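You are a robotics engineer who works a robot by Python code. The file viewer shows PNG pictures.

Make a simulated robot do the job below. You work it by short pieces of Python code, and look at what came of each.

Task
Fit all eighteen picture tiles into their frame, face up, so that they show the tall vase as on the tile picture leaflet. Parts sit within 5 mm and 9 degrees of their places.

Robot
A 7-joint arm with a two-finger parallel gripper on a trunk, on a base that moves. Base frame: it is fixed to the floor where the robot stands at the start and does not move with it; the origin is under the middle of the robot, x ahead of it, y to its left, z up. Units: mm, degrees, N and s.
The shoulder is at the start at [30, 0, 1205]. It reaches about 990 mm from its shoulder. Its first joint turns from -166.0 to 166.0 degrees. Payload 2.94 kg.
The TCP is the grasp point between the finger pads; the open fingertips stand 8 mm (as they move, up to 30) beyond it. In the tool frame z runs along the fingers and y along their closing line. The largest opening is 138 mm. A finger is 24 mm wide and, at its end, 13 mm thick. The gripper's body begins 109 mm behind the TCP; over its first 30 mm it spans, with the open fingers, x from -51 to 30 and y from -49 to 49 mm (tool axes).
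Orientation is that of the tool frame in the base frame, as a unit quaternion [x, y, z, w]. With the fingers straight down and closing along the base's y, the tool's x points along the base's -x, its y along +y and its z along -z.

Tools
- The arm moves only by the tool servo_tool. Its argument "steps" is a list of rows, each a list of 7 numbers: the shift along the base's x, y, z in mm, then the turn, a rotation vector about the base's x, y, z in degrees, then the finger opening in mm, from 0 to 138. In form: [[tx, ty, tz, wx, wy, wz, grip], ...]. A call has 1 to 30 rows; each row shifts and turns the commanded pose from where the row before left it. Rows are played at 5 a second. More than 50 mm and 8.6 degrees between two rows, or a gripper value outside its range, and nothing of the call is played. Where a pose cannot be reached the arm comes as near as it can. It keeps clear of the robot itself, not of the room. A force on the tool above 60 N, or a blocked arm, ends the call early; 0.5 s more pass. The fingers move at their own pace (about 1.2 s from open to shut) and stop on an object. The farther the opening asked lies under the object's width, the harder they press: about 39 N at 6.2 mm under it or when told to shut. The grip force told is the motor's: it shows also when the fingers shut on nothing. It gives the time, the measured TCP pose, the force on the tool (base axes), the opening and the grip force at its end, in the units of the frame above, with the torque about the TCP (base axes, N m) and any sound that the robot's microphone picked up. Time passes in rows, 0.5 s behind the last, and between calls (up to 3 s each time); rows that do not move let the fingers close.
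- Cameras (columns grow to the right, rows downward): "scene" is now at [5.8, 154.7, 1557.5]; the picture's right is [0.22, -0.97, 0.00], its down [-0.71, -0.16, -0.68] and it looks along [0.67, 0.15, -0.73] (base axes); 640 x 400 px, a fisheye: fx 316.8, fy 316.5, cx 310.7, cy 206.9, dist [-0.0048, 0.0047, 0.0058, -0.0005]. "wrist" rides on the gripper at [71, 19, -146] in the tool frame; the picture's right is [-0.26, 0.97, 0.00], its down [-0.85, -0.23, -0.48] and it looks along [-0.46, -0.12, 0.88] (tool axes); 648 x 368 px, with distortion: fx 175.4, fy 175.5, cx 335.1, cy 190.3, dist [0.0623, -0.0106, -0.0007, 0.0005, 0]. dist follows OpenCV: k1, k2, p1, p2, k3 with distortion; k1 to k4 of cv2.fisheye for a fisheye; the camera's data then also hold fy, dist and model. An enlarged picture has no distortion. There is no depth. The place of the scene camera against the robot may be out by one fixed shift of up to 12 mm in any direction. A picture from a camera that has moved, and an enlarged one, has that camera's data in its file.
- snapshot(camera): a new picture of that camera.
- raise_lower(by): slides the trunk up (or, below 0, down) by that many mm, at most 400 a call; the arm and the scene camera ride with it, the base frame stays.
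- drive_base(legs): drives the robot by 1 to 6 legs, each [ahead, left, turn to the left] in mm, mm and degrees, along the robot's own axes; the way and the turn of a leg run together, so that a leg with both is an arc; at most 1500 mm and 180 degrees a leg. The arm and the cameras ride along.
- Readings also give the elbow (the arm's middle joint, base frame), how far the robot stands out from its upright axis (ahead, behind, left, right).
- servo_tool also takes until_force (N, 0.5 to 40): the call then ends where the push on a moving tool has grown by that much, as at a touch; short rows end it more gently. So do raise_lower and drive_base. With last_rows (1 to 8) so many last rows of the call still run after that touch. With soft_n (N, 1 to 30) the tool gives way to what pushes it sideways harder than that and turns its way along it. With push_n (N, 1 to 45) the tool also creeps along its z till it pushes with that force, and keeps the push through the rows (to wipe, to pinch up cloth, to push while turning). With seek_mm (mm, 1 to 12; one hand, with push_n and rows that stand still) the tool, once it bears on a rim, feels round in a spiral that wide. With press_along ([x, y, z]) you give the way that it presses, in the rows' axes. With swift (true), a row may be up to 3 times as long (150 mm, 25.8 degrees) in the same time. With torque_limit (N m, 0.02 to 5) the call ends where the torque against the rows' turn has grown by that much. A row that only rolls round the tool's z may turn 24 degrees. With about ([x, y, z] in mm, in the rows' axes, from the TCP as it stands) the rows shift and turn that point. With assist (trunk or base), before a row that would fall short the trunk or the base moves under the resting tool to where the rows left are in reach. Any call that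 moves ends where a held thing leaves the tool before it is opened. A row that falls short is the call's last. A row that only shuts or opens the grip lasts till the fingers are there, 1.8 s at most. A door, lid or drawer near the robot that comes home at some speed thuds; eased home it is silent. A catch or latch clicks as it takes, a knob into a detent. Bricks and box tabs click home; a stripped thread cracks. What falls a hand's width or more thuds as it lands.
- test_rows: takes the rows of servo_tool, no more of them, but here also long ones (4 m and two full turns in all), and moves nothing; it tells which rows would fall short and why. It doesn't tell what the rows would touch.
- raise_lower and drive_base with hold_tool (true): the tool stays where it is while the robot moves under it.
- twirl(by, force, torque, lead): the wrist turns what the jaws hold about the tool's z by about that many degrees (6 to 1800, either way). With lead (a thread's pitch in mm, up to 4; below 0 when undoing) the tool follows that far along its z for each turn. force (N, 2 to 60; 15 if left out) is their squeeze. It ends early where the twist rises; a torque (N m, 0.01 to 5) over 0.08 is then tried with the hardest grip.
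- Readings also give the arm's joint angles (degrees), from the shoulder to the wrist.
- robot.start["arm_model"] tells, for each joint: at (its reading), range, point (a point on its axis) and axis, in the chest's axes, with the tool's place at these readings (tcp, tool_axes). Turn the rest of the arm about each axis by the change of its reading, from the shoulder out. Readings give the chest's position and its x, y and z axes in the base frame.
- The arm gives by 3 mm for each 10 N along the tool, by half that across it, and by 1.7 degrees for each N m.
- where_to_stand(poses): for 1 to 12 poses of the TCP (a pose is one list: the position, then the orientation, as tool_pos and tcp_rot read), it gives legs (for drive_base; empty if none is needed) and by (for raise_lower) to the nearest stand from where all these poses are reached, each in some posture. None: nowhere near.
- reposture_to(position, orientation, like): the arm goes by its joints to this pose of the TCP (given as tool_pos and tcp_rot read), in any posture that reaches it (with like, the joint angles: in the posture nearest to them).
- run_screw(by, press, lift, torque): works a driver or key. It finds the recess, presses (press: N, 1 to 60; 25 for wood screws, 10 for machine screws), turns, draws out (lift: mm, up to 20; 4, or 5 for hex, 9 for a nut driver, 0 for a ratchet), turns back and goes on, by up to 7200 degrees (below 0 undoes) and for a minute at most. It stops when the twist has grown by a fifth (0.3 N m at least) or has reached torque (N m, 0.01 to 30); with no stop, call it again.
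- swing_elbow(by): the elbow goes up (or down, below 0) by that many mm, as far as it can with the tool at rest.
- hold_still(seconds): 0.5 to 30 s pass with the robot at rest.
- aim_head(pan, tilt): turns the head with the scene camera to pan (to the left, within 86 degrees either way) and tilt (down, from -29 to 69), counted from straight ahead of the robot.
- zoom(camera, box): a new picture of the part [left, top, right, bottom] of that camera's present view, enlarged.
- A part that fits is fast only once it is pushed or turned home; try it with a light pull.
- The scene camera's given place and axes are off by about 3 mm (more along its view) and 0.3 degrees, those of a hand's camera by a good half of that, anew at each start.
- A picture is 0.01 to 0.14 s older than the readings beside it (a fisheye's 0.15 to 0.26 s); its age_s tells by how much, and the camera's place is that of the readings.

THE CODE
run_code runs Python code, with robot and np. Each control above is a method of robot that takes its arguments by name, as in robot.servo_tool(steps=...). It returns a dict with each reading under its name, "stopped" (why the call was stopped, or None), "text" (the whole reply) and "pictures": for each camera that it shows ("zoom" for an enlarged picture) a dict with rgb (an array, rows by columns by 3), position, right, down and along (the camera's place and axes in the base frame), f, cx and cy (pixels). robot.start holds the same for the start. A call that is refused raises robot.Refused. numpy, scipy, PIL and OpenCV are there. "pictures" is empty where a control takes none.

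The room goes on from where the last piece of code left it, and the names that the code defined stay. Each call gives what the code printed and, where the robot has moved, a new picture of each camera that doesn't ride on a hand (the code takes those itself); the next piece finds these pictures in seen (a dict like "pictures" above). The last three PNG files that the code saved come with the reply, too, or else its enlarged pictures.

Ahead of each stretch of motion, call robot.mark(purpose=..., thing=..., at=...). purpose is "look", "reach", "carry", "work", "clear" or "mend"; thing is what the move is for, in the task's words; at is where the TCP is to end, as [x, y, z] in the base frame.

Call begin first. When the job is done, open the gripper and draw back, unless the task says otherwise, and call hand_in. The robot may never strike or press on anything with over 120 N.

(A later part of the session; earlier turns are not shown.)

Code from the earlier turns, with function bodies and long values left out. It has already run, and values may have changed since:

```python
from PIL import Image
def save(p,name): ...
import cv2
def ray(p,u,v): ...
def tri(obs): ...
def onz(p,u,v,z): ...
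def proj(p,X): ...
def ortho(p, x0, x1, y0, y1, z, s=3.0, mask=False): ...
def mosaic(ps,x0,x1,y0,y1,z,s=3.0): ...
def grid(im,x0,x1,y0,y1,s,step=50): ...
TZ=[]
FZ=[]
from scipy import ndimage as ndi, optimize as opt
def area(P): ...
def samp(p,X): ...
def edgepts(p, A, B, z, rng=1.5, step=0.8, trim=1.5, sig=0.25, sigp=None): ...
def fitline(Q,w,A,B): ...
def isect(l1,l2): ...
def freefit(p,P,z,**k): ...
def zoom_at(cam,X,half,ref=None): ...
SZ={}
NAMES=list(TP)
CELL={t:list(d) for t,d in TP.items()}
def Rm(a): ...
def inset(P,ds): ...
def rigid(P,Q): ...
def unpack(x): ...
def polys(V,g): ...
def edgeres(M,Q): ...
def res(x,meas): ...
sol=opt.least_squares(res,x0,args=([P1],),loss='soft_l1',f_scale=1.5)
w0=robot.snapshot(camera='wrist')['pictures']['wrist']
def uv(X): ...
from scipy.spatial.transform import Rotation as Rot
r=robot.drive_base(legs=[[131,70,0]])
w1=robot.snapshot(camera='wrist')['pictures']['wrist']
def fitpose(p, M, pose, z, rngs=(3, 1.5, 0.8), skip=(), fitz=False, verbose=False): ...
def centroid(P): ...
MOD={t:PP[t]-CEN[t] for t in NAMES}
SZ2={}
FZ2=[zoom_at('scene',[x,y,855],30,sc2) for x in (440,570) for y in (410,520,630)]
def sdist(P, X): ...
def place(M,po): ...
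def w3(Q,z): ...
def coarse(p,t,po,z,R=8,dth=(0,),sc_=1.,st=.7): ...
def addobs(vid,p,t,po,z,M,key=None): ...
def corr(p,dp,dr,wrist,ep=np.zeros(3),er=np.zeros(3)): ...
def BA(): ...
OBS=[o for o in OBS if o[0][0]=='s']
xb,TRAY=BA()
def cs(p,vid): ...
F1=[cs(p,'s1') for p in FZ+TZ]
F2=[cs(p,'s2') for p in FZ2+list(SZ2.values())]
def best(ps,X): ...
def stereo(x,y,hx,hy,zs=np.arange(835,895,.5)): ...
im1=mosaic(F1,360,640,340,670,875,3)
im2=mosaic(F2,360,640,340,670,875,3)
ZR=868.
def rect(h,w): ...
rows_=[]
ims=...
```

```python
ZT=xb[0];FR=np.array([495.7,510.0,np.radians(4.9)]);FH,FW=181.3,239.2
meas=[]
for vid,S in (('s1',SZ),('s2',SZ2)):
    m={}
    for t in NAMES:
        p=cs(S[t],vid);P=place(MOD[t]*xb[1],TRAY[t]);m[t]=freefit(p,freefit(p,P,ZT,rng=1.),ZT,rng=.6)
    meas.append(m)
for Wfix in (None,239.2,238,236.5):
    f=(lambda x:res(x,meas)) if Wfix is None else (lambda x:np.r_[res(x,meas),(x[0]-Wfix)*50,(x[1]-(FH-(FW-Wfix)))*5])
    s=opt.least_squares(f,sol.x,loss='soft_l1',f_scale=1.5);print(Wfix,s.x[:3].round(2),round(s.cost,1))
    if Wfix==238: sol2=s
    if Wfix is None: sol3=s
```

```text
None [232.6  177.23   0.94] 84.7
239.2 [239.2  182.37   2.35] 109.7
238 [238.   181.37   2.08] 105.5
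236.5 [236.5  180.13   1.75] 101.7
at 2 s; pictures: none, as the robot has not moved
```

```python
_,_,g3,_,V3=unpack(sol3.x);PP3=polys(V3,g3);MOD0=dict(MOD)
Wn,Hn=237.6,180.2
MOD={t:PP3[t]-centroid(PP3[t]) for t in NAMES}
CEN={t:centroid(PP3[t])*np.array([Hn/sol3.x[1],Wn/sol3.x[0]]) for t in NAMES}
for t in NAMES:
    th,tr=rigid(MOD[t],(meas[0][t]+meas[1][t])/2);TRAY[t]=np.r_[tr,th]
def pdist(P,Q):
    # separation of two convex polygons (SAT; negative = overlap)
    def one(P,Q):
        sg=np.sign(area(P));E=np.roll(P,-1,0)-P;N=sg*np.c_[E[:,1],-E[:,0]]/np.linalg.norm(E,axis=1)[:,None]
        return ((Q@N.T)-(P*N).sum(1)).min(0).max()
    return max(one(P,Q),one(Q,P))
NOM={t:MOD[t]+CEN[t] for t in NAMES}
print('gaps',sorted(round(pdist(NOM[a],NOM[b]),1) for a in NAMES for b in NAMES if a<b and pdist(NOM[a],NOM[b])<5))
al=np.concatenate(list(NOM.values()));print('rim',FH/2-al[:,0].max(),FH/2+al[:,0].min(),FW/2-al[:,1].max(),FW/2+al[:,1].min())
ORDER=['1d','1c','1b','1a','2e','2d','2c','2b','2a','3d','3c','3b','3a','4e','4d','4c','4b','4a']
def fingers(G,al,w,ext=0):
    out=[]
    for sg in(1,-1):
        out.append(place(np.array([[-12,sg*w/2],[12,sg*w/2],[12,sg*(w/2+13+ext)],[-12,sg*(w/2+13+ext)]]),[*G,al]))
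    return out
def prof(Q,x):
    ys=[]
    for i in range(len(Q)):
        a,b=Q[i],Q[(i+1)%len(Q)]
        if (a[0]-x)*(b[0]-x)<=0 and abs(a[0]-b[0])>1e-9: ys.append(a[1]+(b[1]-a[1])*(x-a[0])/(b[0]-a[0]))
    return (min(ys),max(ys)) if ys else None
def cands(t):
    M=MOD[t];out=[];k=ORDER.index(t)
    for i in range(len(M)):
        A,B=M[i],M[(i+1)%len(M)];al=np.arctan2(*(B-A)[::-1]);Q=M@Rm(al)
        if Q[i,1]>0: al+=np.pi;Q=M@Rm(al)
        lo,hi=sorted((Q[i,0],Q[(i+1)%len(M),0]));y0=Q[i,1];bs=None
        for s in np.arange(-18,18.1,1):
            a,b=max(lo,s-11.5),min(hi,s+11.5)
            if b-a<10: continue
            xs=np.arange(s-11.5,s+11.51,.5);ys=np.array([(prof(Q,x) or (0,-99))[1] for x in xs]);j=ys.argmax();xb_=xs[j];w=ys[j]-y0
            corner=j in(0,len(xs)-1)
            wedge=np.degrees(np.arctan(abs(ys[j]-ys[j+(4 if j==0 else -4)])/2)) if corner else 0
            sup=xs[ys>ys[j]-.7]
            mar=min(xb_-a,b-xb_)
            if corner:
                if mar<-.1 or wedge>14: continue
                q=6-wedge*.6
            else:
                if mar<1.5: continue
                q=min(mar,6,11.5-abs(xb_-s))
            q-=.25*max(0,abs(sup.mean())-4)
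            G=np.array([s,(ys[j]+y0)/2])@Rm(al).T
            F=fingers(G,al,w,5)
            ct=min([pdist(place(f,TRAY[t]),place(MOD[o],TRAY[o])) for f in F for o in ORDER[k+1:]]+[30])
            cf=min([pdist(f+CEN[t],NOM[o]) for f in fingers(G,al,w,0) for o in ORDER[:k]]+[30])
            sc_=q+min(ct,3)*1.5+(2 if cf>2 else 0)
            if bs is None or sc_>bs['sc']: bs=dict(sc=sc_,e=CELL[t][i]+'-'+CELL[t][(i+1)%len(M)],al=al,G=G,w=w,q=q,wedge=wedge,xb=xb_,s=s,ct=ct,cf=cf,mar=mar)
        if bs: out.append(bs)
    return sorted(out,key=lambda b:-b['sc'])
def wrap(a): return (a+180)%360-180
CA={}
for t in ORDER:
    CA[t]=cands(t);d=wrap(np.degrees(FR[2]-TRAY[t][2]));print(t,TRAY[t][:2].round(0),'turn',round(d))
    for b in CA[t]: print('    %-6s w %.0f q %.1f wedge %.0f xb %.0f s %.0f mar %.0f tray %.0f frame %.0f  yawpick %.0f yawplace %.0f'%(b['e'],b['w'],b['q'],b['wedge'],b['xb'],b['s'],b['mar'],b['ct'],b['cf'],(np.degrees(b['al']+TRAY[t][2])+90)%180-90,(np.degrees(b['al']+FR[2])+90)%180-90))
```

```text
gaps [np.float64(1.6), np.float64(1.6), np.float64(1.7), np.float64(1.7), np.float64(1.7), np.float64(1.7), np.float64(1.8), np.float64(1.8), np.float64(1.8), np.float64(1.8), np.float64(1.8), np.float64(1.8), np.float64(1.8), np.float64(1.9), np.float64(1.9), np.float64(1.9), np.float64(1.9), np.float64(1.9), np.float64(1.9), np.float64(1.9), np.float64(2.0), np.float64(2.0), np.float64(2.0), np.float64(2.0), np.float64(2.0), np.float64(2.0), np.float64(2.0), np.float64(2.1), np.float64(2.1), np.float64(2.1), np.float64(2.1), np.float64(2.1), np.float64(2.1), np.float64(2.2), np.float64(2.2), np.float64(2.2), np.float64(2.3), np.float64(2.3), np.float64(2.3), np.float64(2.4)]
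rim 1.336517884607133 1.3472922044741011 1.7182636529801272 1.7018434666566833
1d [470. 124.] turn -94
    f-T3   w 61 q 4.4 wedge 0 xb -12 s -17 mar 6 tray 9 frame 30  yawpick -70 yawplace 16
    T3-TR  w 45 q 2.9 wedge 0 xb 17 s 12 mar 6 tray 2 frame 30  yawpick 8 yawplace -85
    TR-R1  w 59 q -0.9 wedge 12 xb 0 s -11 mar 0 tray 12 frame 30  yawpick -82 yawplace 5
    R1-g   w 47 q -2.6 wedge 0 xb -23 s -18 mar 2 tray -2 frame 30  yawpick 28 yawplace -66
1c [454. 190.] turn -2
    T2-T3  w 44 q 5.2 wedge 0 xb 9 s 4 mar 6 tray 23 frame 14  yawpick -83 yawplace -85
    T3-f   w 53 q 6.0 wedge 0 xb -2 s -8 mar 6 tray 30 frame -11  yawpick 19 yawplace 16
    e-d    w 53 q 5.0 wedge 0 xb 2 s -4 mar 5 tray 16 frame -4  yawpick 58 yawplace 55
    f-e    w 44 q 1.4 wedge 8 xb -6 s 6 mar 0 tray 19 frame 7  yawpick -75 yawplace -77
1b [719. 219.] turn -60
    T1-T2  w 46 q 5.4 wedge 0 xb -7 s -12 mar 6 tray 30 frame 10  yawpick -25 yawplace -85
    T2-d   w 66 q 3.9 wedge 0 xb 14 s 8 mar 6 tray 10 frame -11  yawpick 57 yawplace -3
    a-T1   w 66 q 3.8 wedge 0 xb -14 s -18 mar 8 tray 9 frame -8  yawpick 72 yawplace 12
1a [526. -91.] turn 56
    a-b    w 64 q 6.0 wedge 0 xb 2 s -3 mar 6 tray 7 frame 8  yawpick -86 yawplace -30
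    TL-T1  w 52 q 4.0 wedge 0 xb -14 s -16 mar 9 tray 30 frame 2  yawpick 39 yawplace -85
    L1-TL  w 60 q 6.0 wedge 0 xb 4 s -2 mar 6 tray 15 frame -13  yawpick -51 yawplace 5
    T1-a   w 60 q 1.8 wedge 7 xb -4 s 7 mar 0 tray 13 frame -11  yawpick -44 yawplace 12
    b-L1   w 49 q -0.7 wedge 11 xb -2 s -13 mar 0 tray 30 frame 26  yawpick 28 yawplace 84
2e [628. 210.] turn 77
    R1-R2  w 48 q 5.4 wedge 1 xb -16 s -4 mar 0 tray 27 frame 7  yawpick -72 yawplace 5
    h-g    w 48 q 5.4 wedge 1 xb 12 s 0 mar 0 tray 27 frame 2  yawpick -73 yawplace 4
    g-R1   w 53 q 4.3 wedge 0 xb -11 s -16 mar 6 tray 30 frame -11  yawpick 37 yawplace -66
    R2-h   w 55 q 3.4 wedge 0 xb 15 s 10 mar 6 tray 30 frame -16  yawpick 6 yawplace 83
2d [543. 170.] turn 178
    h-i    w 53 q 6.0 wedge 0 xb -2 s -7 mar 6 tray 30 frame -7  yawpick -36 yawplace -38
    e-f    w 47 q 5.7 wedge 0 xb -6 s -11 mar 6 tray 30 frame -11  yawpick -75 yawplace -77
    g-h    w 43 q 4.1 wedge 3 xb 2 s -9 mar 0 tray 18 frame -11  yawpick 6 yawplace 4
    j-e    w 43 q 4.1 wedge 3 xb -8 s 4 mar 0 tray 20 frame -12  yawpick 9 yawplace 7
    i-j    w 49 q 2.2 wedge 0 xb 10 s 3 mar 4 tray 30 frame -17  yawpick 85 yawplace 83
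2c [743.  40.] turn 178
    c-d    w 53 q 6.0 wedge 0 xb -4 s -9 mar 7 tray 3 frame -12  yawpick -45 yawplace -47
    d-e    w 56 q 6.0 wedge 0 xb 3 s 0 mar 6 tray 19 frame -11  yawpick 58 yawplace 55
    k-l    w 55 q 5.2 wedge 1 xb -2 s 10 mar 0 tray 10 frame -12  yawpick 59 yawplace 57
    e-j    w 41 q 3.8 wedge 4 xb -10 s 2 mar 0 tray 9 frame -11  yawpick 9 yawplace 7
    l-c    w 41 q 3.8 wedge 4 xb 2 s -10 mar 0 tray 9 frame -12  yawpick 6 yawplace 4
2b [810. 205.] turn -93
    b-a    w 61 q 6.0 wedge 0 xb 3 s -2 mar 6 tray 30 frame -17  yawpick 62 yawplace -30
    a-c    w 58 q 5.9 wedge 0 xb 4 s -1 mar 6 tray 6 frame -11  yawpick -19 yawplace 68
    l-m    w 59 q 5.6 wedge 0 xb -6 s -11 mar 6 tray 12 frame -15  yawpick 14 yawplace -78
    m-b    w 55 q 5.4 wedge 0 xb -8 s -13 mar 6 tray 30 frame -15  yawpick -69 yawplace 19
    c-l    w 55 q 5.3 wedge 0 xb 8 s 2 mar 6 tray 30 frame -11  yawpick -84 yawplace 4
2a [651.  17.] turn -93
    b-m    w 50 q 3.7 wedge 0 xb -14 s -18 mar 8 tray 12 frame -11  yawpick -69 yawplace 19
    L2-L1  w 51 q -1.3 wedge 0 xb 18 s 10 mar 2 tray 26 frame -16  yawpick -82 yawplace 5
    L1-b   w 45 q 2.9 wedge 0 xb 18 s 12 mar 6 tray -5 frame -11  yawpick -4 yawplace 84
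    m-L2   w 39 q -2.9 wedge 13 xb 6 s 18 mar 0 tray -5 frame -15  yawpick 9 yawplace -83
3d [570.  81.] turn 53
    R3-s   w 54 q 4.7 wedge 0 xb -10 s -6 mar 8 tray 3 frame -14  yawpick 58 yawplace -69
    h-R2   w 54 q 4.6 wedge 0 xb 10 s 4 mar 6 tray 23 frame -11  yawpick 30 yawplace 83
    r-i    w 60 q 4.3 wedge 0 xb -12 s -11 mar 6 tray 3 frame -3  yawpick -41 yawplace 13
    R2-R3  w 58 q 1.4 wedge 8 xb -2 s -13 mar 0 tray 21 frame 17  yawpick -48 yawplace 5
3c [755. -64.] turn 91
    j-i    w 57 q 6.0 wedge 0 xb -4 s -9 mar 6 tray 30 frame -11  yawpick -7 yawplace 83
    k-j    w 55 q 5.7 wedge 0 xb 14 s 8 mar 6 tray 30 frame -11  yawpick 25 yawplace -64
    i-r    w 62 q 5.6 wedge 0 xb -10 s -12 mar 9 tray 22 frame -11  yawpick -78 yawplace 13
    r-q    w 55 q 4.8 wedge 2 xb -14 s -2 mar 0 tray 30 frame -12  yawpick 27 yawplace -62
    p-k    w 61 q 3.2 wedge 5 xb 4 s -7 mar 0 tray 23 frame -13  yawpick -83 yawplace 8
    q-p    w 60 q 0.5 wedge 0 xb 12 s 3 mar 2 tray 30 frame -17  yawpick -28 yawplace 63
3b [647.  83.] turn 179
    m-l    w 57 q 6.0 wedge 0 xb -4 s -9 mar 6 tray 14 frame -11  yawpick -77 yawplace -78
    o-n    w 59 q 5.3 wedge 0 xb 6 s 1 mar 6 tray 25 frame -16  yawpick 76 yawplace 76
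    n-m    w 63 q 4.9 wedge 0 xb 10 s 5 mar 6 tray 30 frame -13  yawpick 1 yawplace 0
    k-p    w 62 q 1.3 wedge 8 xb -6 s 6 mar 0 tray 30 frame -11  yawpick 9 yawplace 8
    p-o    w 64 q 1.2 wedge 0 xb -10 s -14 mar 3 tray 13 frame -10  yawpick -48 yawplace -49
3a [663. -56.] turn 177
    m-n    w 51 q 4.0 wedge 0 xb 16 s 10 mar 6 tray 14 frame -11  yawpick 3 yawplace 0
    L2-m   w 38 q 3.6 wedge 4 xb -2 s 10 mar 0 tray 3 frame -11  yawpick -81 yawplace -83
    n-L3   w 37 q 3.3 wedge 4 xb -0 s -12 mar 0 tray 3 frame -13  yawpick -85 yawplace -87
    L3-L2  w 50 q 3.2 wedge 5 xb -8 s 4 mar 0 tray 27 frame -13  yawpick 8 yawplace 5
4e [822. 120.] turn -61
    R3-BR  w 46 q 3.2 wedge 0 xb 16 s 11 mar 6 tray 27 frame -4  yawpick 66 yawplace 5
    s-R3   w 54 q 4.4 wedge 0 xb -11 s -6 mar 6 tray -2 frame -11  yawpick -8 yawplace -69
4d [487.  -0.] turn -115
    B4-B3  w 48 q 4.7 wedge 0 xb 10 s 4 mar 6 tray 30 frame -16  yawpick 30 yawplace -85
    s-B4   w 55 q 4.1 wedge 0 xb -12 s -18 mar 6 tray 30 frame -11  yawpick -46 yawplace 20
    B3-q   w 57 q -0.3 wedge 0 xb 18 s 11 mar 3 tray 30 frame -16  yawpick -63 yawplace 2
4c [736. 112.] turn 177
    B3-B2  w 50 q 6.0 wedge 0 xb -2 s -7 mar 6 tray 30 frame -16  yawpick -82 yawplace -85
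    o-p    w 55 q 5.3 wedge 0 xb -7 s -12 mar 6 tray 30 frame -11  yawpick -46 yawplace -49
    p-q    w 55 q 4.6 wedge 0 xb 10 s 5 mar 6 tray 30 frame -11  yawpick 66 yawplace 63
    q-B3   w 51 q 3.8 wedge 4 xb 4 s -8 mar 0 tray 30 frame -11  yawpick 5 yawplace 2
    B2-o   w 51 q 3.8 wedge 4 xb -8 s 4 mar 0 tray 30 frame -12  yawpick 9 yawplace 6
4b [603. -60.] turn -8
    B1-n   w 51 q 4.6 wedge 0 xb 10 s 5 mar 6 tray 30 frame -16  yawpick -4 yawplace -12
    B2-B1  w 46 q 3.6 wedge 0 xb -14 s -18 mar 8 tray 30 frame -11  yawpick -78 yawplace -85
    n-o    w 48 q -1.8 wedge 0 xb 20 s 12 mar 2 tray 30 frame -11  yawpick 83 yawplace 76
4a [826.  48.] turn -93
    B1-BL  w 48 q 4.7 wedge 2 xb -12 s 0 mar 0 tray 30 frame -12  yawpick 7 yawplace -85
    L3-n   w 48 q 4.7 wedge 2 xb 6 s -6 mar 0 tray 30 frame -11  yawpick 5 yawplace -87
    n-B1   w 46 q 3.2 wedge 0 xb 16 s 11 mar 6 tray 30 frame -11  yawpick 81 yawplace -12
    BL-L3  w 47 q -1.9 wedge 0 xb -21 s -18 mar 2 tray 30 frame -15  yawpick -83 yawplace 5
at 2 s; pictures: none, as the robot has not moved
```

```python
R0=np.diag([-1.,1,-1])
S=dict(r=r,psi=0.,grip=138.)
def Rz(d): return Rot.from_euler('z',d,degrees=True).as_matrix()
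def tool(r=None):
    r=r or S['r'];return np.array(r['tool_pos'],float),Rot.from_quat(r['tcp_rot']).as_matrix()
def yaw_tilt(R,near):
    D=R@R0.T;psi=np.degrees(np.arctan2(D[1,0]-D[0,1],D[0,0]+D[1,1]));psi=near+wrap(psi-near)
    return psi,np.degrees(Rot.from_matrix(D@Rz(-psi)).as_rotvec())
LOG=[]
def play(rows,show=True,**k):
    r=robot.servo_tool(steps=[[float(x) for x in w] for w in rows],**k);S['r']=r;S['grip']=rows[-1][6]
    p,R=tool();S['psi'],tl=yaw_tilt(R,S['psi']+sum(w[5] for w in rows));LOG.append((rows,k,{a:b for a,b in r.items() if a!='pictures'}))
    if show: print('pos',p,'psi %.2f'%S['psi'],'tilt',tl[:2].round(2),'F',r['ft_force'],'w',r['width'],'gf',r['grip_force'],'stop',r['stopped'],'t',r['clock'],[l for l in r['text'].split('\n') if 'sound' in l or 'heard' in l])
    return r
def rounded(W,rad=35):
    W=[np.array(w,float) for w in W];out=[W[0]]
    for i in range(1,len(W)-1):
        a,b,c=W[i-1],W[i],W[i+1];la,lc=np.linalg.norm(a-b),np.linalg.norm(c-b)
        pa=b+(a-b)/la*min(rad,la*(.5 if i>1 else .7));pc=b+(c-b)/lc*min(rad,lc*(.5 if i<len(W)-2 else .7))
        out+=[(1-s)**2*pa+2*s*(1-s)*b+s*s*pc for s in np.linspace(0,1,12)]
    return np.array(out+[W[-1]])
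def flow(W,psi,grip,vmax=42,lead=0,level=True,g0=0.):
    # smooth rows from the present pose through waypoints W; the turn starts after `lead` mm
    p,R=tool();p0,tl=yaw_tilt(R,S['psi']);C=rounded([p]+list(W));s=np.r_[0,np.cumsum(np.linalg.norm(np.diff(C,axis=0),axis=1))];L=s[-1];dpsi=psi-p0
    for n in range(2,31):
        u=(np.arange(n)+.5)/n;v=np.minimum(1,np.minimum(np.arange(n)+.7,n-np.arange(n)-.5)/3.5);d=np.r_[0,np.cumsum(v)]/v.sum()*L
        on=(d[1:]>lead).astype(float);k=np.cumsum(on);wv=on*np.minimum(1,np.minimum(k,k[-1]+1-k)/2);wv=wv/wv.sum()
        if np.diff(d).max()<=vmax and abs(dpsi)*wv.max()<=8.4: break
    P=np.stack([np.interp(d,s,C[:,i]) for i in range(3)],1);rows=[]
    for i in range(n):
        w=np.array([0,0,dpsi*wv[i]])
        if level and i==0: w[:2]=-tl[:2]
        gfr=np.clip((d[i+1]-g0)/max(1,.6*(L-g0)),0,1)
        rows.append([*(P[i+1]-P[i]),*w,S['grip']+(grip-S['grip'])*gfr])
    return rows
def gpose(po,b,flip):
    # tool xy and yaw for a tile pose and a grip; flip picks the yaw nearest to it
    xy=place(b['G'][None],po)[0];psi=np.degrees(b['al']+po[2]);psi=flip+(psi-flip+90)%180-90;return xy,psi
def pick_c(t,e): return [b for b in CA[t] if b['e']==e][0]
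b=pick_c('1d','f-T3');xy,psi=gpose(TRAY['1d'],b,110);print(xy,psi)
rows=flow([[*(xy+[0,-15]),990],[*xy,930]],psi,74,level=False)
print(len(rows),robot.test_rows(steps=[[float(x) for x in w] for w in rows])['text'])
robot.mark(purpose='reach',thing='picture tile, top right (clouds)',at=[*map(float,xy),930])
r=play(rows);print(r['text']);print(r['pictures'].keys())
w2=robot.snapshot(camera='wrist')['pictures']['wrist']
z2=robot.zoom(camera='wrist',box=[255,125,415,215])['pictures']['zoom'];print(z2['f'])
Image.fromarray(cv2.resize(w2['rgb'],None,fx=2,fy=2,interpolation=cv2.INTER_CUBIC)).save('a.png');Image.fromarray(cv2.resize(z2['rgb'],None,fx=2,fy=2,interpolation=cv2.INTER_CUBIC)).save('b.png')
```

```text
[467.65944748 141.70934519] 109.93301618612276
15 every row is in reach
pos [467.9 142.1 930.1] psi 109.95 tilt [0. 0.] F [-1.1, -0.1, 0.7] w 73.9 gf 0.1 stop None t 5.1 []
clock: 5.1
tool_pos: [467.9, 142.1, 930.1]
tcp_rot: [0.819, -0.574, 0.0, 0.0]
ft_force: [-1.1, -0.1, 0.7]
ft_torque: [0.01, 0.01, 0.01]
width: 73.9
grip_force: 0.1
joint angles: [-11.9, 23.0, 1.6, 138.3, -2.0, 18.7, -94.7]
elbow: [326.9, 103.8, 1522.2]
joints allow a turn about the tool's z of: [330.0, -140.0]
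trunk travel left (down, up): [-425.0, 29.0]
robot x, y, heading: [127.4, 65.9, -0.4]
stands out: [397.0, 283.0, 283.0, 283.0]
chest position: [129.4, 69.0, 1204.6]
chest axes: [[1.0, -0.0017, 0.0001], [0.0017, 1.0, 0.0002], [-0.0001, -0.0002, 1.0]]
head pan, tilt: [12.9, 46.8]
dict_keys([])
719.5
at 5 s; pictures: scene, a.png, b.png
```

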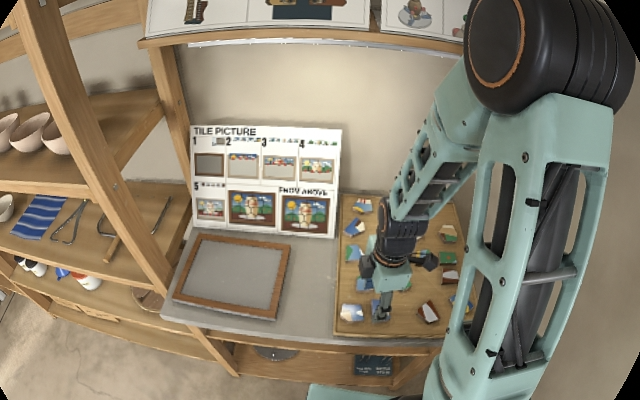

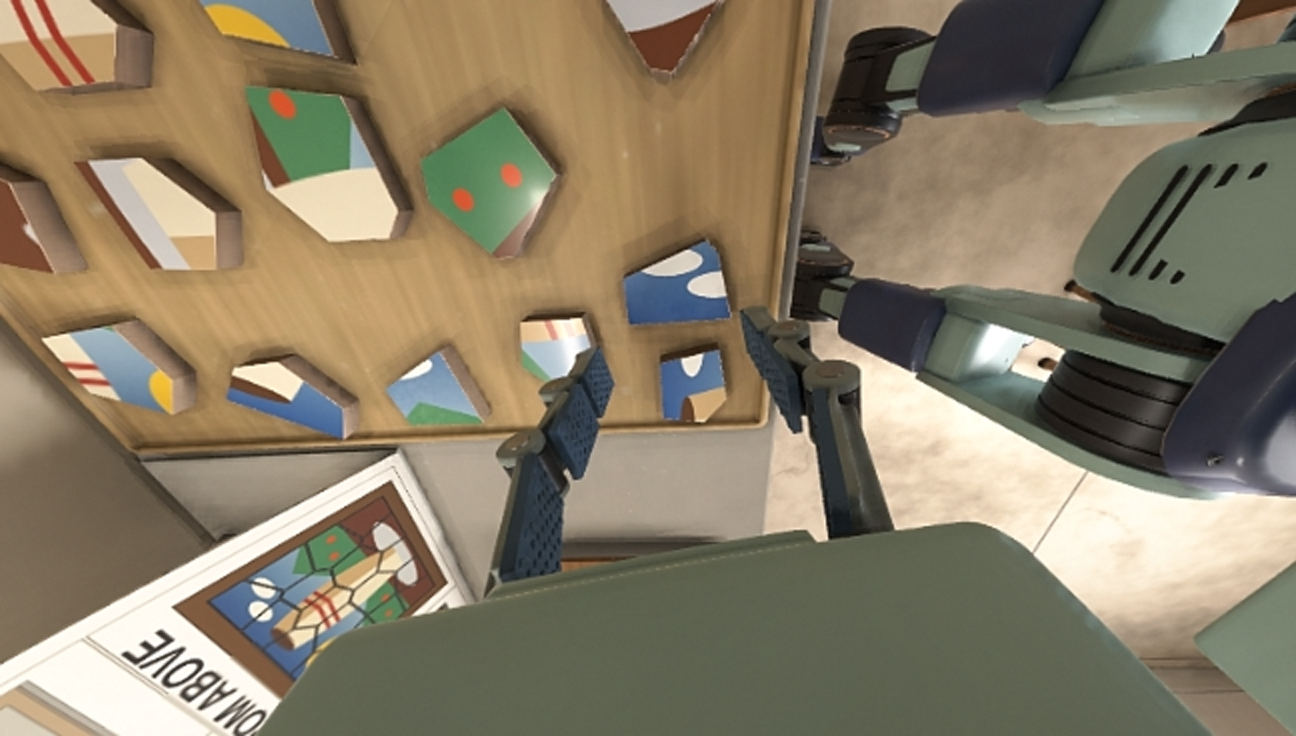

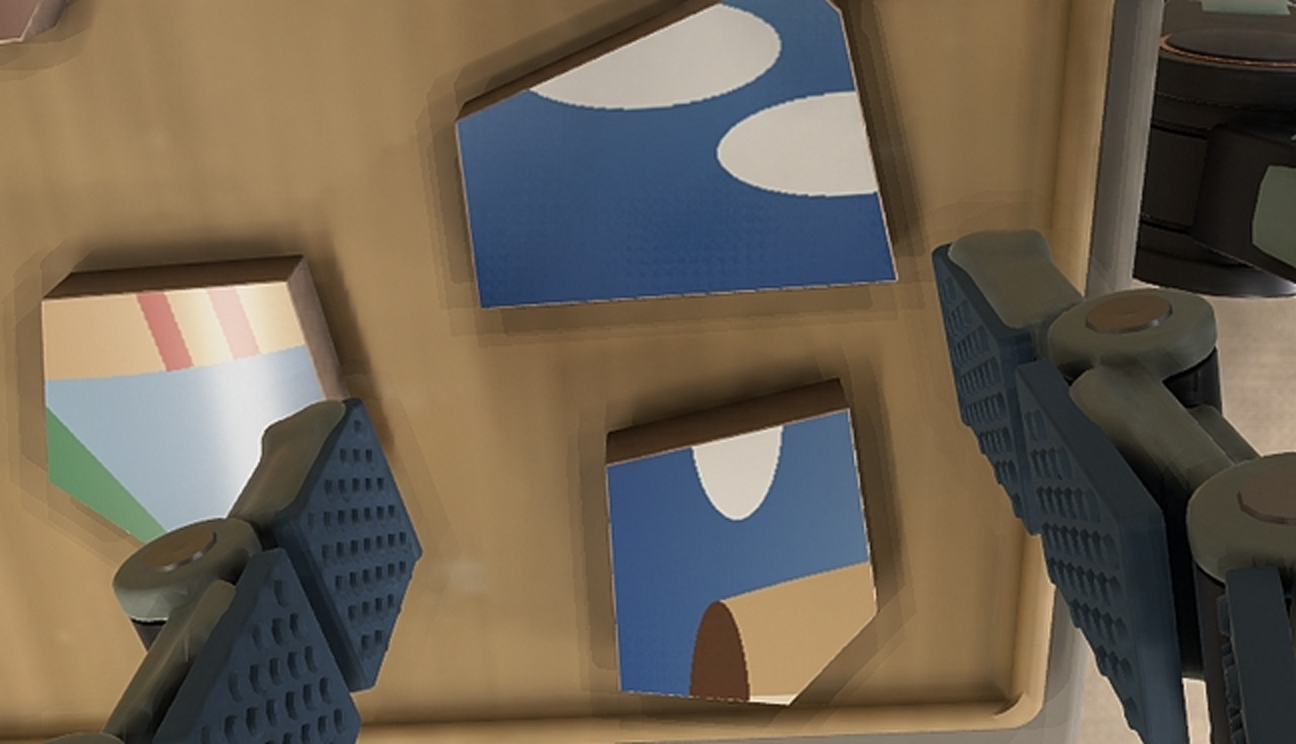

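```python
# rebuild observations with the new models
OLD=OBS;OBS=[]
def obsfit(vid,p,t,po,z,rngs=(1.5,1.,.8),minl=.6,ims=None):
    po,z,rms,inl=fitpose(p,MOD[t],po,z,rngs=rngs,fitz=True)
    if inl>minl: addobs(vid,p,t,po,z,MOD[t])
    if ims is not None: ims.append(thumb(p,t,po,z))
    return po,z,rms,inl
def thumb(p,t,po,z,s=3):
    c=po[:2];im=ortho(p,c[0]-48,c[0]+48,c[1]-48,c[1]+48,z,s).copy()
    for q in place(MOD[t],po): cv2.circle(im,(int((c[1]+48-q[1])*s*16)-8,int((c[0]+48-q[0])*s*16)-8),24,(255,0,255),-1,cv2.LINE_AA,4)
    return im[:int(95*s),:int(95*s)]
def sheet(ims,n=5,name='a.png'):
    ims=list(ims)+[ims[0]*0]*(-len(ims)%n);Image.fromarray(np.vstack([np.hstack(ims[i:i+n]) for i in range(0,len(ims),n)])).save(name)
for vid,p,t,px in OLD:
    P=np.array([onz(p,*q,866)[:2] for q in px]);M=MOD[t];k=np.sqrt(area(P)/area(M));C=p['position'];z=C[2]+(866-C[2])/k
    P=np.array([onz(p,*q,z)[:2] for q in px]);th,tr=rigid(M,P);addobs(vid,p,t,np.r_[tr,th],z,M)
def zoomtile(t,po,z,ref,pad=5):
    px=proj(ref,w3(place(MOD[t],po),z));lo=px.min(0)-pad;hi=px.max(0)+pad
    return robot.zoom(camera='wrist',box=[float(max(0,lo[0])),float(max(0,lo[1])),float(min(648,hi[0])),float(min(368,hi[1]))])['pictures']['zoom']
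ims=[];W2={}
for t in ('1d','1c','3d','3b','2e','4c','1b'):
    p=W2[t]=zoomtile(t,TRAY[t],ZT,w2,8)
    po,s=coarse(p,t,TRAY[t],ZT,R=6,sc_=.975);po,z,rms,inl=obsfit('w2',p,t,po,ZT,ims=ims)
    print(t,p['f'],(po-TRAY[t])[:2].round(1),np.degrees(po[2]-TRAY[t][2]).round(1),round(z,1),rms.round(2),inl.round(2))
sheet(ims,4)
def BA():
    vids=sorted({o[0] for o in OBS});n=len(NAMES)
    def f(x):
        z,k=x[:2];r=[x[2:5]/8,x[5:8]/.3,x[8:11]/1.5,x[11:14]/.17];ve=x[14:14+6*len(vids)].reshape(-1,6);tp=x[14+6*len(vids):].reshape(-1,3)
        r+=[ve[:,:3].ravel()/.5,ve[:,3:].ravel()/.06]
        for vid,p,t,px in OBS:
            e=ve[vids.index(vid)];w=vid[0]=='w'
            q=corr(p,x[8:11] if w else x[2:5],x[11:14] if w else x[5:8],w,e[:3],e[3:]);X=w3(place(MOD[t]*k,tp[NAMES.index(t)]),z)
            d=(X[0]-q['position'])@q['along'];r.append(((proj(q,X)-px)*d/p['f']/.4).ravel())
        return np.concatenate(r)
    x=np.r_[866,1,np.zeros(12+6*len(vids)),np.array([TRAY[t] for t in NAMES]).ravel()]
    s=opt.least_squares(f,x,loss='soft_l1',x_scale='jac');sd=np.sqrt(np.diag(np.linalg.inv(s.jac.T@s.jac)))
    print('z,k',s.x[:2].round(4),sd[:2].round(4),'scene',s.x[2:8].round(2),'wrist',s.x[8:14].round(2),sd[8:14].round(2),'rms',np.sqrt(np.mean(s.fun**2)));print(vids,s.x[14:14+6*len(vids)].reshape(-1,6).round(2))
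    return s.x,dict(zip(NAMES,s.x[14+6*len(vids):].reshape(-1,3)))
xb,TR2=BA()
def intool(p,pos,R):
    q=dict(p);q['position']=R.T@(np.array(p['position'])-pos)
    for k in('right','down','along'):q[k]=R.T@np.array(p[k])
    return q
pos,R=tool();q=intool(z2,pos,R);print({k:np.round(v,3) for k,v in q.items() if k in('position','right','down','along')})
for u,v,ax,val in ((358,400,1,-37),(422,550,1,-37),(933,250,1,37),(962,420,1,37),(358,400,0,12),(422,550,0,-12),(933,250,0,12),(962,420,0,-12)):
    o,d=ray(q,u/2-.25,v/2-.25);print((o+d*(val-o[ax])/d[ax]).round(1))
```

```text
1d 1148.4 [-4.8 -2.1] 0.2 867.0 0.2 0.83
1c 1266.5 [-4.6 -2.2] 0.2 868.0 0.12 1.0
3d 755.5 [-5.4 -2.3] 0.0 869.6 0.11 0.94
3b 740.2 [-4.3 -2.3] 0.2 868.2 0.14 0.96
2e 1260.8 [-4.9 -2.6] 0.3 868.7 0.16 0.95
4c 975.7 [-4.7 -2.3] -0.0 868.6 0.15 0.98
1b 1257.0 [-3.2 -1.5] -0.1 867.1 0.16 0.89
z,k [869.0374   0.9948] [1.9906 0.0038] scene [-6.88 -9.94  4.05  0.07  0.09 -0.03] wrist [-2.03 -0.83 -0.26 -0.09  0.03  0.07] [0.82 0.96 1.4  0.07 0.09 0.13] rms 0.32049283970737275
['s1', 's2', 'w0', 'w1', 'w2'] [[ 0.24 -0.01 -0.1  -0.02  0.03  0.01]
 [-0.27 -0.02  0.11  0.01 -0.04 -0.01]
 [ 0.34  0.06  0.36  0.05 -0.04 -0.04]
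 [-0.56 -0.05 -0.07 -0.04  0.02 -0.  ]
 [ 0.12  0.02 -0.26  0.   -0.    0.04]]
{'position': array([  69.735,   18.611, -145.8  ]), 'right': array([-0.264,  0.964,  0.   ]), 'down': array([-0.848, -0.232, -0.476]), 'along': array([-0.459, -0.126,  0.88 ])}
[  9.4 -37.   26.2]
[-14.5 -37.   27.8]
[12.9 37.  16.3]
[-10.5  37.   18.9]
[ 12.  -34.6  18.7]
[-12.  -35.3  22.6]
[12.  37.3 18.8]
[-12.   37.3  22. ]
at 5 s; pictures: a.png
```

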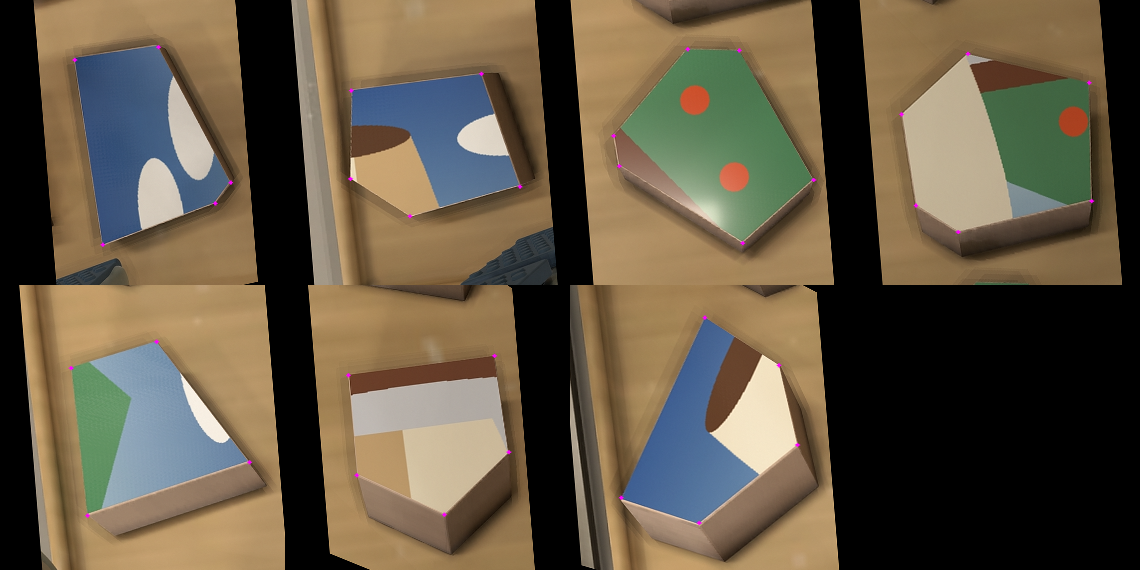

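```python
CT=[]
for p,r_ in ((w0,robot.start),(w1,dict(tool_pos=[446.6,-86.2,1101.6],tcp_rot=[.001,1,0,0])),(w2,S['r'])):
    q=intool(p,*tool(r_));CT.append(np.r_[q['position'],q['right'],q['down'],q['along']])
print(np.round(CT,4))
CAMP=np.array([70.6,19.4,-146.0]);m=np.mean(CT,0);u_,_,vt=np.linalg.svd(m[3:].reshape(3,3).T);CAMR=u_@vt
CAL=dict(dp=xb[8:11].copy(),dr=xb[11:14].copy())
def wcam(p,pos,R,cal=True):
    q=dict(p);q['position']=pos+R@CAMP;q['right'],q['down'],q['along']=(R@CAMR).T
    return corr(q,CAL['dp'],CAL['dr'],True) if cal else q
z3=robot.zoom(camera='wrist',box=[280,100,440,200])['pictures']['zoom']
p=wcam(z3,*tool());po,z,rms,inl=fitpose(wcam(W2['1d'],*tool()),MOD['1d'],TR2['1d'],869,rngs=(2,1,.8),fitz=True);print(po,z,rms,inl,TR2['1d'])
x0_,x1_,y0_,y1_=385,535,70,210
def drawpoly(im,P,x1,y1,s,col): cv2.polylines(im,[np.int32(np.c_[(y1-P[:,1])*s-.5,(x1-P[:,0])*s-.5]*16)],True,col,1,cv2.LINE_AA,4)
im=grid(ortho(p,x0_,x1_,y0_,y1_,860,6),x0_,x1_,y0_,y1_,6,10)
for f in fingers(b['G'],b['al'],72): drawpoly(im,place(f,po),x1_,y1_,6,(255,0,0))
drawpoly(im,place(MOD['1d'],po),x1_,y1_,6,(255,0,255))
Image.fromarray(im).save('a.png')
```

```text
[[ 7.10000e+01  2.05000e+01 -1.46200e+02 -2.61300e-01  9.65300e-01
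   2.00000e-03 -8.50400e-01 -2.29200e-01 -4.73600e-01 -4.56600e-01
  -1.25500e-01  8.80800e-01]
 [ 6.99417e+01  2.07602e+01 -1.46300e+02 -2.61400e-01  9.65200e-01
   4.00000e-04 -8.49000e-01 -2.29700e-01 -4.76000e-01 -4.59300e-01
  -1.24800e-01  8.79500e-01]
 [ 6.97348e+01  1.86106e+01 -1.45800e+02 -2.64300e-01  9.64500e-01
   1.00000e-04 -8.48300e-01 -2.32400e-01 -4.75700e-01 -4.58800e-01
  -1.25800e-01  8.79600e-01]]
[466.7527458  120.72137176   1.7214305 ] 867.1197627663794 0.1955959652786722 0.8295964125560538 [467.45229523 121.48617155   1.71817698]
at 5 s; pictures: a.png
```

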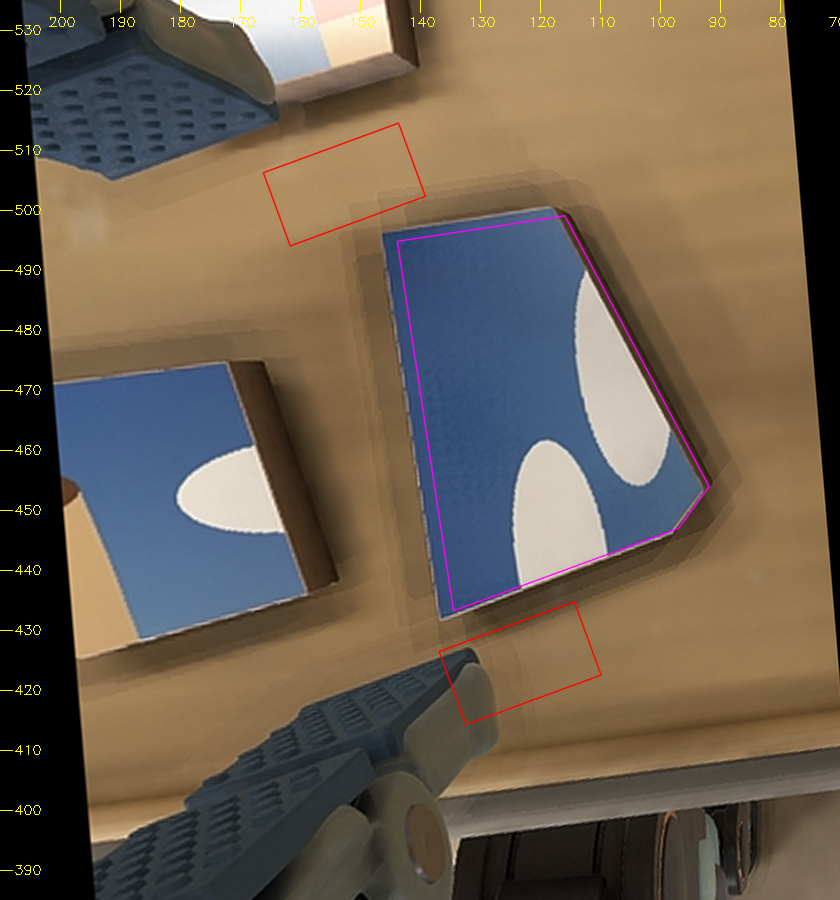

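```python
xy,psi=gpose((po+TR2['1d'])/2,b,110)
robot.mark(purpose='reach',thing='picture tile, top right (clouds)',at=[*map(float,xy),885])
rows=flow([[*xy,905],[*xy,885]],psi,72,vmax=12,level=False)
r=play(rows,until_force=4)
pre=(robot.zoom(camera='wrist',box=[280,115,410,190])['pictures']['zoom'],*tool())
if r['stopped'] is None:
    r=play([[0,0,0,0,0,0,b['w']-4]])
    post=(robot.zoom(camera='wrist',box=[280,115,410,190])['pictures']['zoom'],*tool())
    Image.fromarray(cv2.resize(post[0]['rgb'],None,fx=2,fy=2,interpolation=cv2.INTER_CUBIC)).save('b.png')
Image.fromarray(cv2.resize(pre[0]['rgb'],None,fx=2,fy=2,interpolation=cv2.INTER_CUBIC)).save('a.png');print(b['w'],pre[0]['f'])
```

```text
pos [465.  138.8 886.4] psi 109.95 tilt [0. 0.] F [-0.6, 0.0, 4.3] w 72.5 gf 0.2 stop None t 7.5 []
pos [465.5 138.7 886.8] psi 109.95 tilt [0. 0.] F [-0.4, -0.4, 7.3] w 61.0 gf 20.7 stop None t 8.6 []
60.9640905927011 881.2
at 9 s; pictures: scene, b.png, a.png
```

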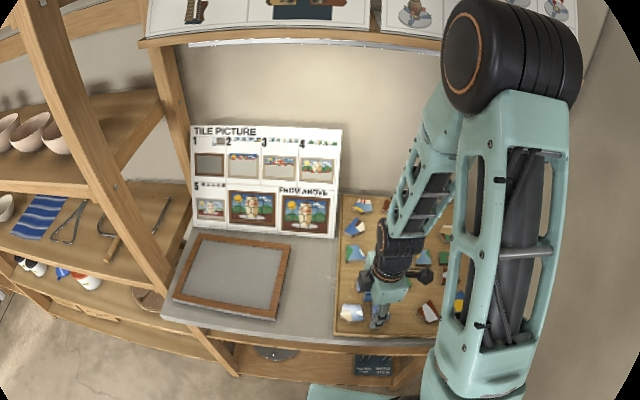

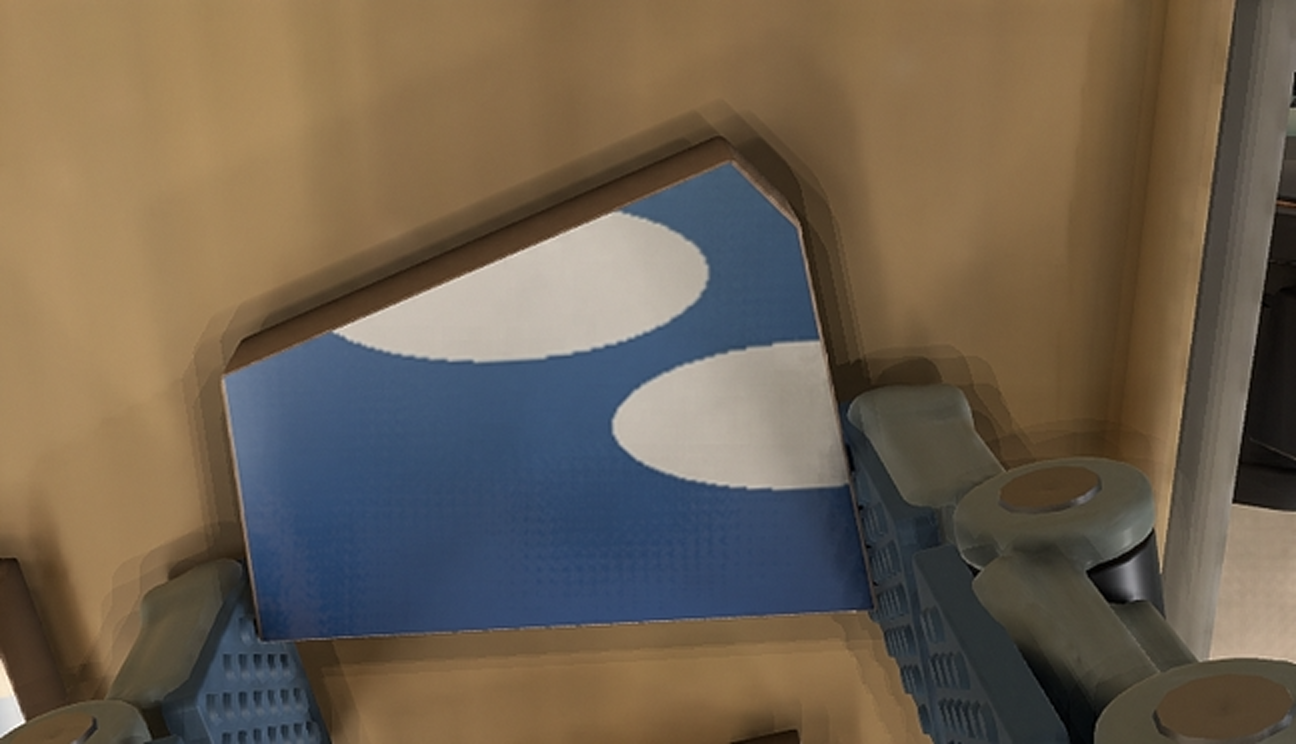

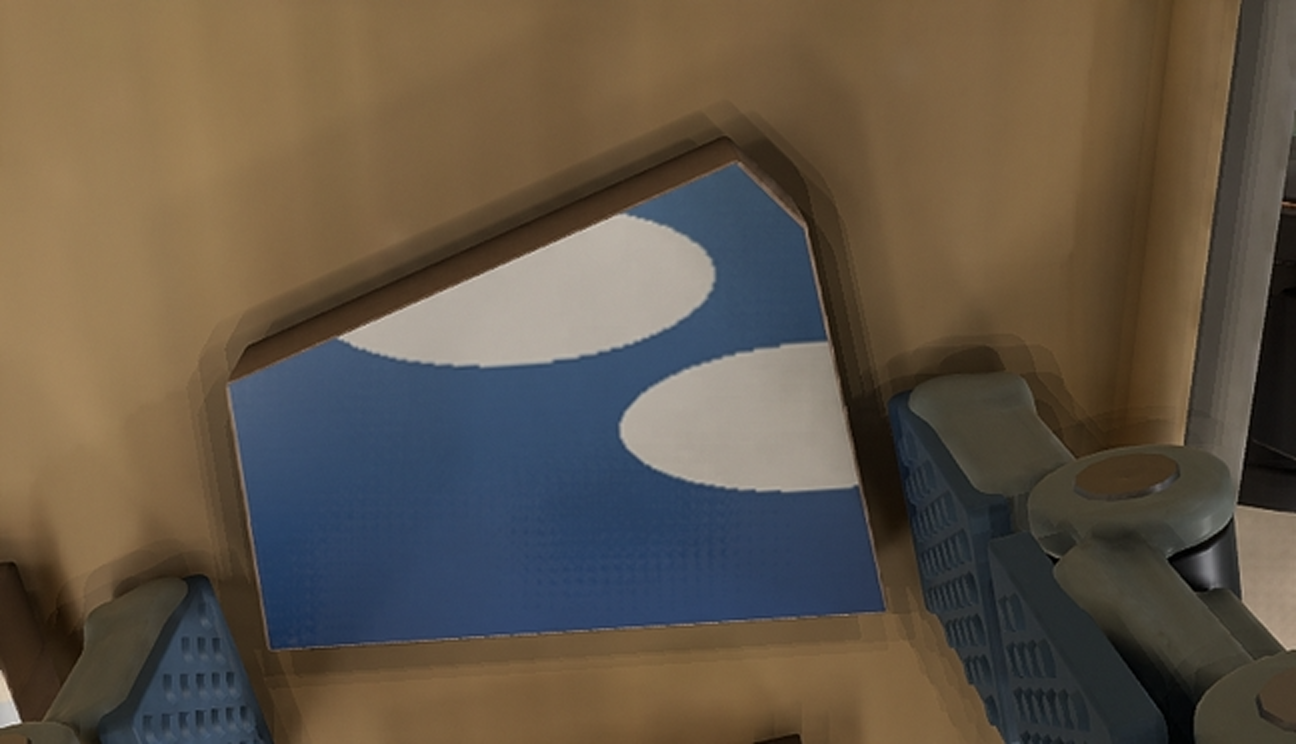

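```python
def light(p): return {k:v for k,v in p.items() if k not in('rgb','f32')}
# re-express the w2 observations with the camera fixed to the tool
r2=[l[2] for l in LOG][0]
for i,(vid,p,t,px) in enumerate(OBS):
    if vid[0]=='w':
        rr={'w0':robot.start,'w1':dict(tool_pos=[446.6,-86.2,1101.6],tcp_rot=[.001,1,0,0]),'w2':r2}[vid]
        OBS[i]=(vid,wcam(p,*tool(rr),cal=False),t,px)
p=wcam(*pre,cal=False);ims=[]
po,s=coarse(p,'1d',TR2['1d'],868,R=5);print(obsfit('w3',p,'1d',po,868,ims=ims))
xb,TR2=BA();CAL=dict(dp=xb[8:11].copy(),dr=xb[11:14].copy())
p=wcam(*post);po,z,rms,inl=fitpose(p,MOD['1d'],TR2['1d'],xb[0],rngs=(2,1,.8,.6),fitz=True);print('post',po,z,rms,inl,TR2['1d']);ims.append(thumb(p,'1d',po,z))
p=wcam(*pre);po,z,rms,inl=fitpose(p,MOD['1d'],TR2['1d'],xb[0],rngs=(2,1,.8,.6),fitz=True);print('pre',po,z,rms,inl)
P=place(MOD['1d'],po);print('free corners',(freefit(p,P,z,rng=.8)-P).round(2))
# thickness from vertical edges: corners g and R1 (top pixel, bottom pixel in the doubled picture)
for top,bot in (((737,161),(727,138)),((228,382),(246,346))):
    X=onz(p,top[0]/2-.25,top[1]/2-.25,z);hs=np.arange(8,16,.1);e=[np.linalg.norm(proj(p,X-[0,0,h])-(np.array(bot)/2-.25)) for h in hs];print('T',hs[np.argmin(e)],min(e))
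sheet(ims,2)
```

```text
(array([464.77469615, 121.86337351,   1.72143538]), np.float64(868.36250584506), np.float64(0.18350987670071758), np.float64(0.8565022421524664))
z,k [870.1086   0.9913] [1.9634 0.0034] scene [ -6.45 -12.1    2.72   0.07   0.05  -0.06] wrist [-1.63 -1.39 -0.47 -0.12  0.04  0.04] [0.69 0.99 1.49 0.07 0.09 0.12] rms 0.31522590551214325
['s1', 's2', 'w0', 'w1', 'w2', 'w3'] [[ 0.43  0.02 -0.13 -0.01  0.03  0.01]
 [-0.48 -0.05  0.15  0.01 -0.03 -0.01]
 [-0.11  0.03  0.03  0.02  0.02 -0.  ]
 [ 0.   -0.    0.01 -0.03 -0.02  0.05]
 [ 0.02  0.28 -0.11  0.02  0.02 -0.04]
 [ 0.11 -0.28  0.05 -0.01 -0.   -0.  ]]
post [467.67743497 120.77101938   1.71006939] 867.772091906377 0.11330321802005834 0.9955156950672646 [466.57146127 119.95209086   1.71948619]
pre [466.36602153 120.87813851   1.72110297] 868.340839105753 0.16522961402522937 0.8565022421524664
free corners [[ 0.03 -0.07]
 [ 0.5   0.03]
 [ 0.45  0.32]
 [-0.04  0.03]
 [-0.    0.  ]]
T 11.599999999999987 0.6943685512905128
T 12.099999999999985 0.7493724015757349
at 9 s; pictures: a.png
```

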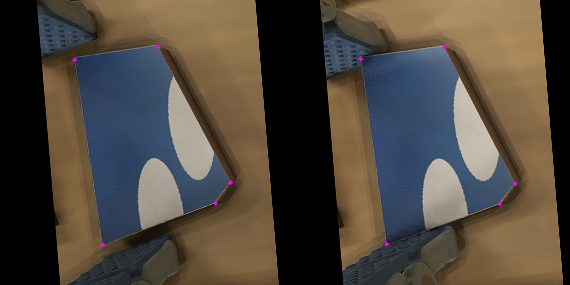

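```python
S['cmd']=np.r_[xy,885.,psi];print(S['cmd'])
_play=play
def play(rows,show=True,**k):
    r=_play(rows,show,**k);a=np.array(rows,float).sum(0)
    if r['stopped'] is None: S['cmd']=S['cmd']+a[[0,1,2,5]]
    else: S['cmd']=np.r_[r['tool_pos'],S['psi']]
    return r
def flow(W,psi,grip,vmax=42,lead=0,g0=0.,g1=None):
    p=S['cmd'][:3];C=rounded([p]+list(W));s=np.r_[0,np.cumsum(np.linalg.norm(np.diff(C,axis=0),axis=1))];L=s[-1];dpsi=psi-S['cmd'][3]
    for n in range(2,31):
        v=np.minimum(1,np.minimum(np.arange(n)+.7,n-np.arange(n)-.5)/3.5);d=np.r_[0,np.cumsum(v)]/v.sum()*L
        on=(d[1:]>lead).astype(float);k=np.cumsum(on);wv=on*np.minimum(1,np.minimum(k,k[-1]+1-k)/2);wv=wv/wv.sum()
        if np.diff(d).max()<=vmax and abs(dpsi)*wv.max()<=8.4: break
    P=np.stack([np.interp(d,s,C[:,i]) for i in range(3)],1);rows=[];g1=g1 or g0+.6*(L-g0)
    for i in range(n):
        gfr=np.clip((d[i+1]-g0)/max(1,g1-g0),0,1)
        rows.append([*(P[i+1]-P[i]),0,0,dpsi*wv[i],S['grip']+(grip-S['grip'])*gfr])
    return rows
# frame pose with the new scene calibration
pold=best(F2,[500,510,868]);k_=[i for i,p in enumerate(F2) if p is pold][0];pnew=cs((FZ2+list(SZ2.values()))[k_],'s2')
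Cn=np.array([onz(pnew,*proj(pold,[*c,868]),xb[0]+1.6)[:2] for c in place(rect(FH,FW),FR)]);th,tr=rigid(rect(FH,FW),Cn);FR=np.r_[tr,th];print(FR,np.degrees(th))
def compose(A,B): return np.r_[place(np.array(B[:2])[None],A)[0],A[2]+B[2]]
def inv(A): return np.r_[-Rm(-A[2])@A[:2],-A[2]]
def tpose(): p,R=tool();return np.r_[p[:2],np.radians(S['psi'])]
def toolfor(target,inhand,near):
    T=compose(target,inv(inhand));return T[:2],near+wrap(np.degrees(T[2])-near)
p=wcam(*post);po,z,_,_=fitpose(p,MOD['1d'],TR2['1d'],868,rngs=(2,1,.8,.6),fitz=True);INH=compose(inv(tpose()),po);print(INH,z-tool()[0][2])
xy,psi=toolfor(compose(FR,np.r_[CEN['1d']+[-1,1],0]),INH,16);print(xy,psi)
c=S['cmd']
robot.mark(purpose='carry',thing='picture tile, top right (clouds)',at=[*map(float,xy),902])
rows=flow([[c[0],c[1],945],[*xy,950],[*xy,918]],psi,S['grip'],lead=18);r=play(rows);print(len(rows),S['cmd'])
wh=robot.snapshot(camera='wrist')['pictures']['wrist'];Image.fromarray(cv2.resize(wh['rgb'],None,fx=2,fy=2,interpolation=cv2.INTER_CUBIC)).save('a.png')
zh=robot.zoom(camera='wrist',box=[280,115,410,190])['pictures']['zoom'];Image.fromarray(cv2.resize(zh['rgb'],None,fx=2,fy=2,interpolation=cv2.INTER_CUBIC)).save('b.png')
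```

```text
[464.7210765  138.33244464 885.         110.0650248 ]
[4.91834705e+02 5.02063860e+02 8.60716158e-02] 4.931540321159455
[-17.60448017   4.06805314  -0.2086809 ] -19.01370021433752
[586.68320055 424.11637659] 16.8880752089338
pos [587.  424.1 918.5] psi 17.02 tilt [0.1  0.13] F [0.2, 0.6, -0.9] w 61.0 gf 20.1 stop None t 11.8 []
14 [586.68320055 424.11637659 918.          16.88807521]
at 12 s; pictures: scene, a.png, b.png
```

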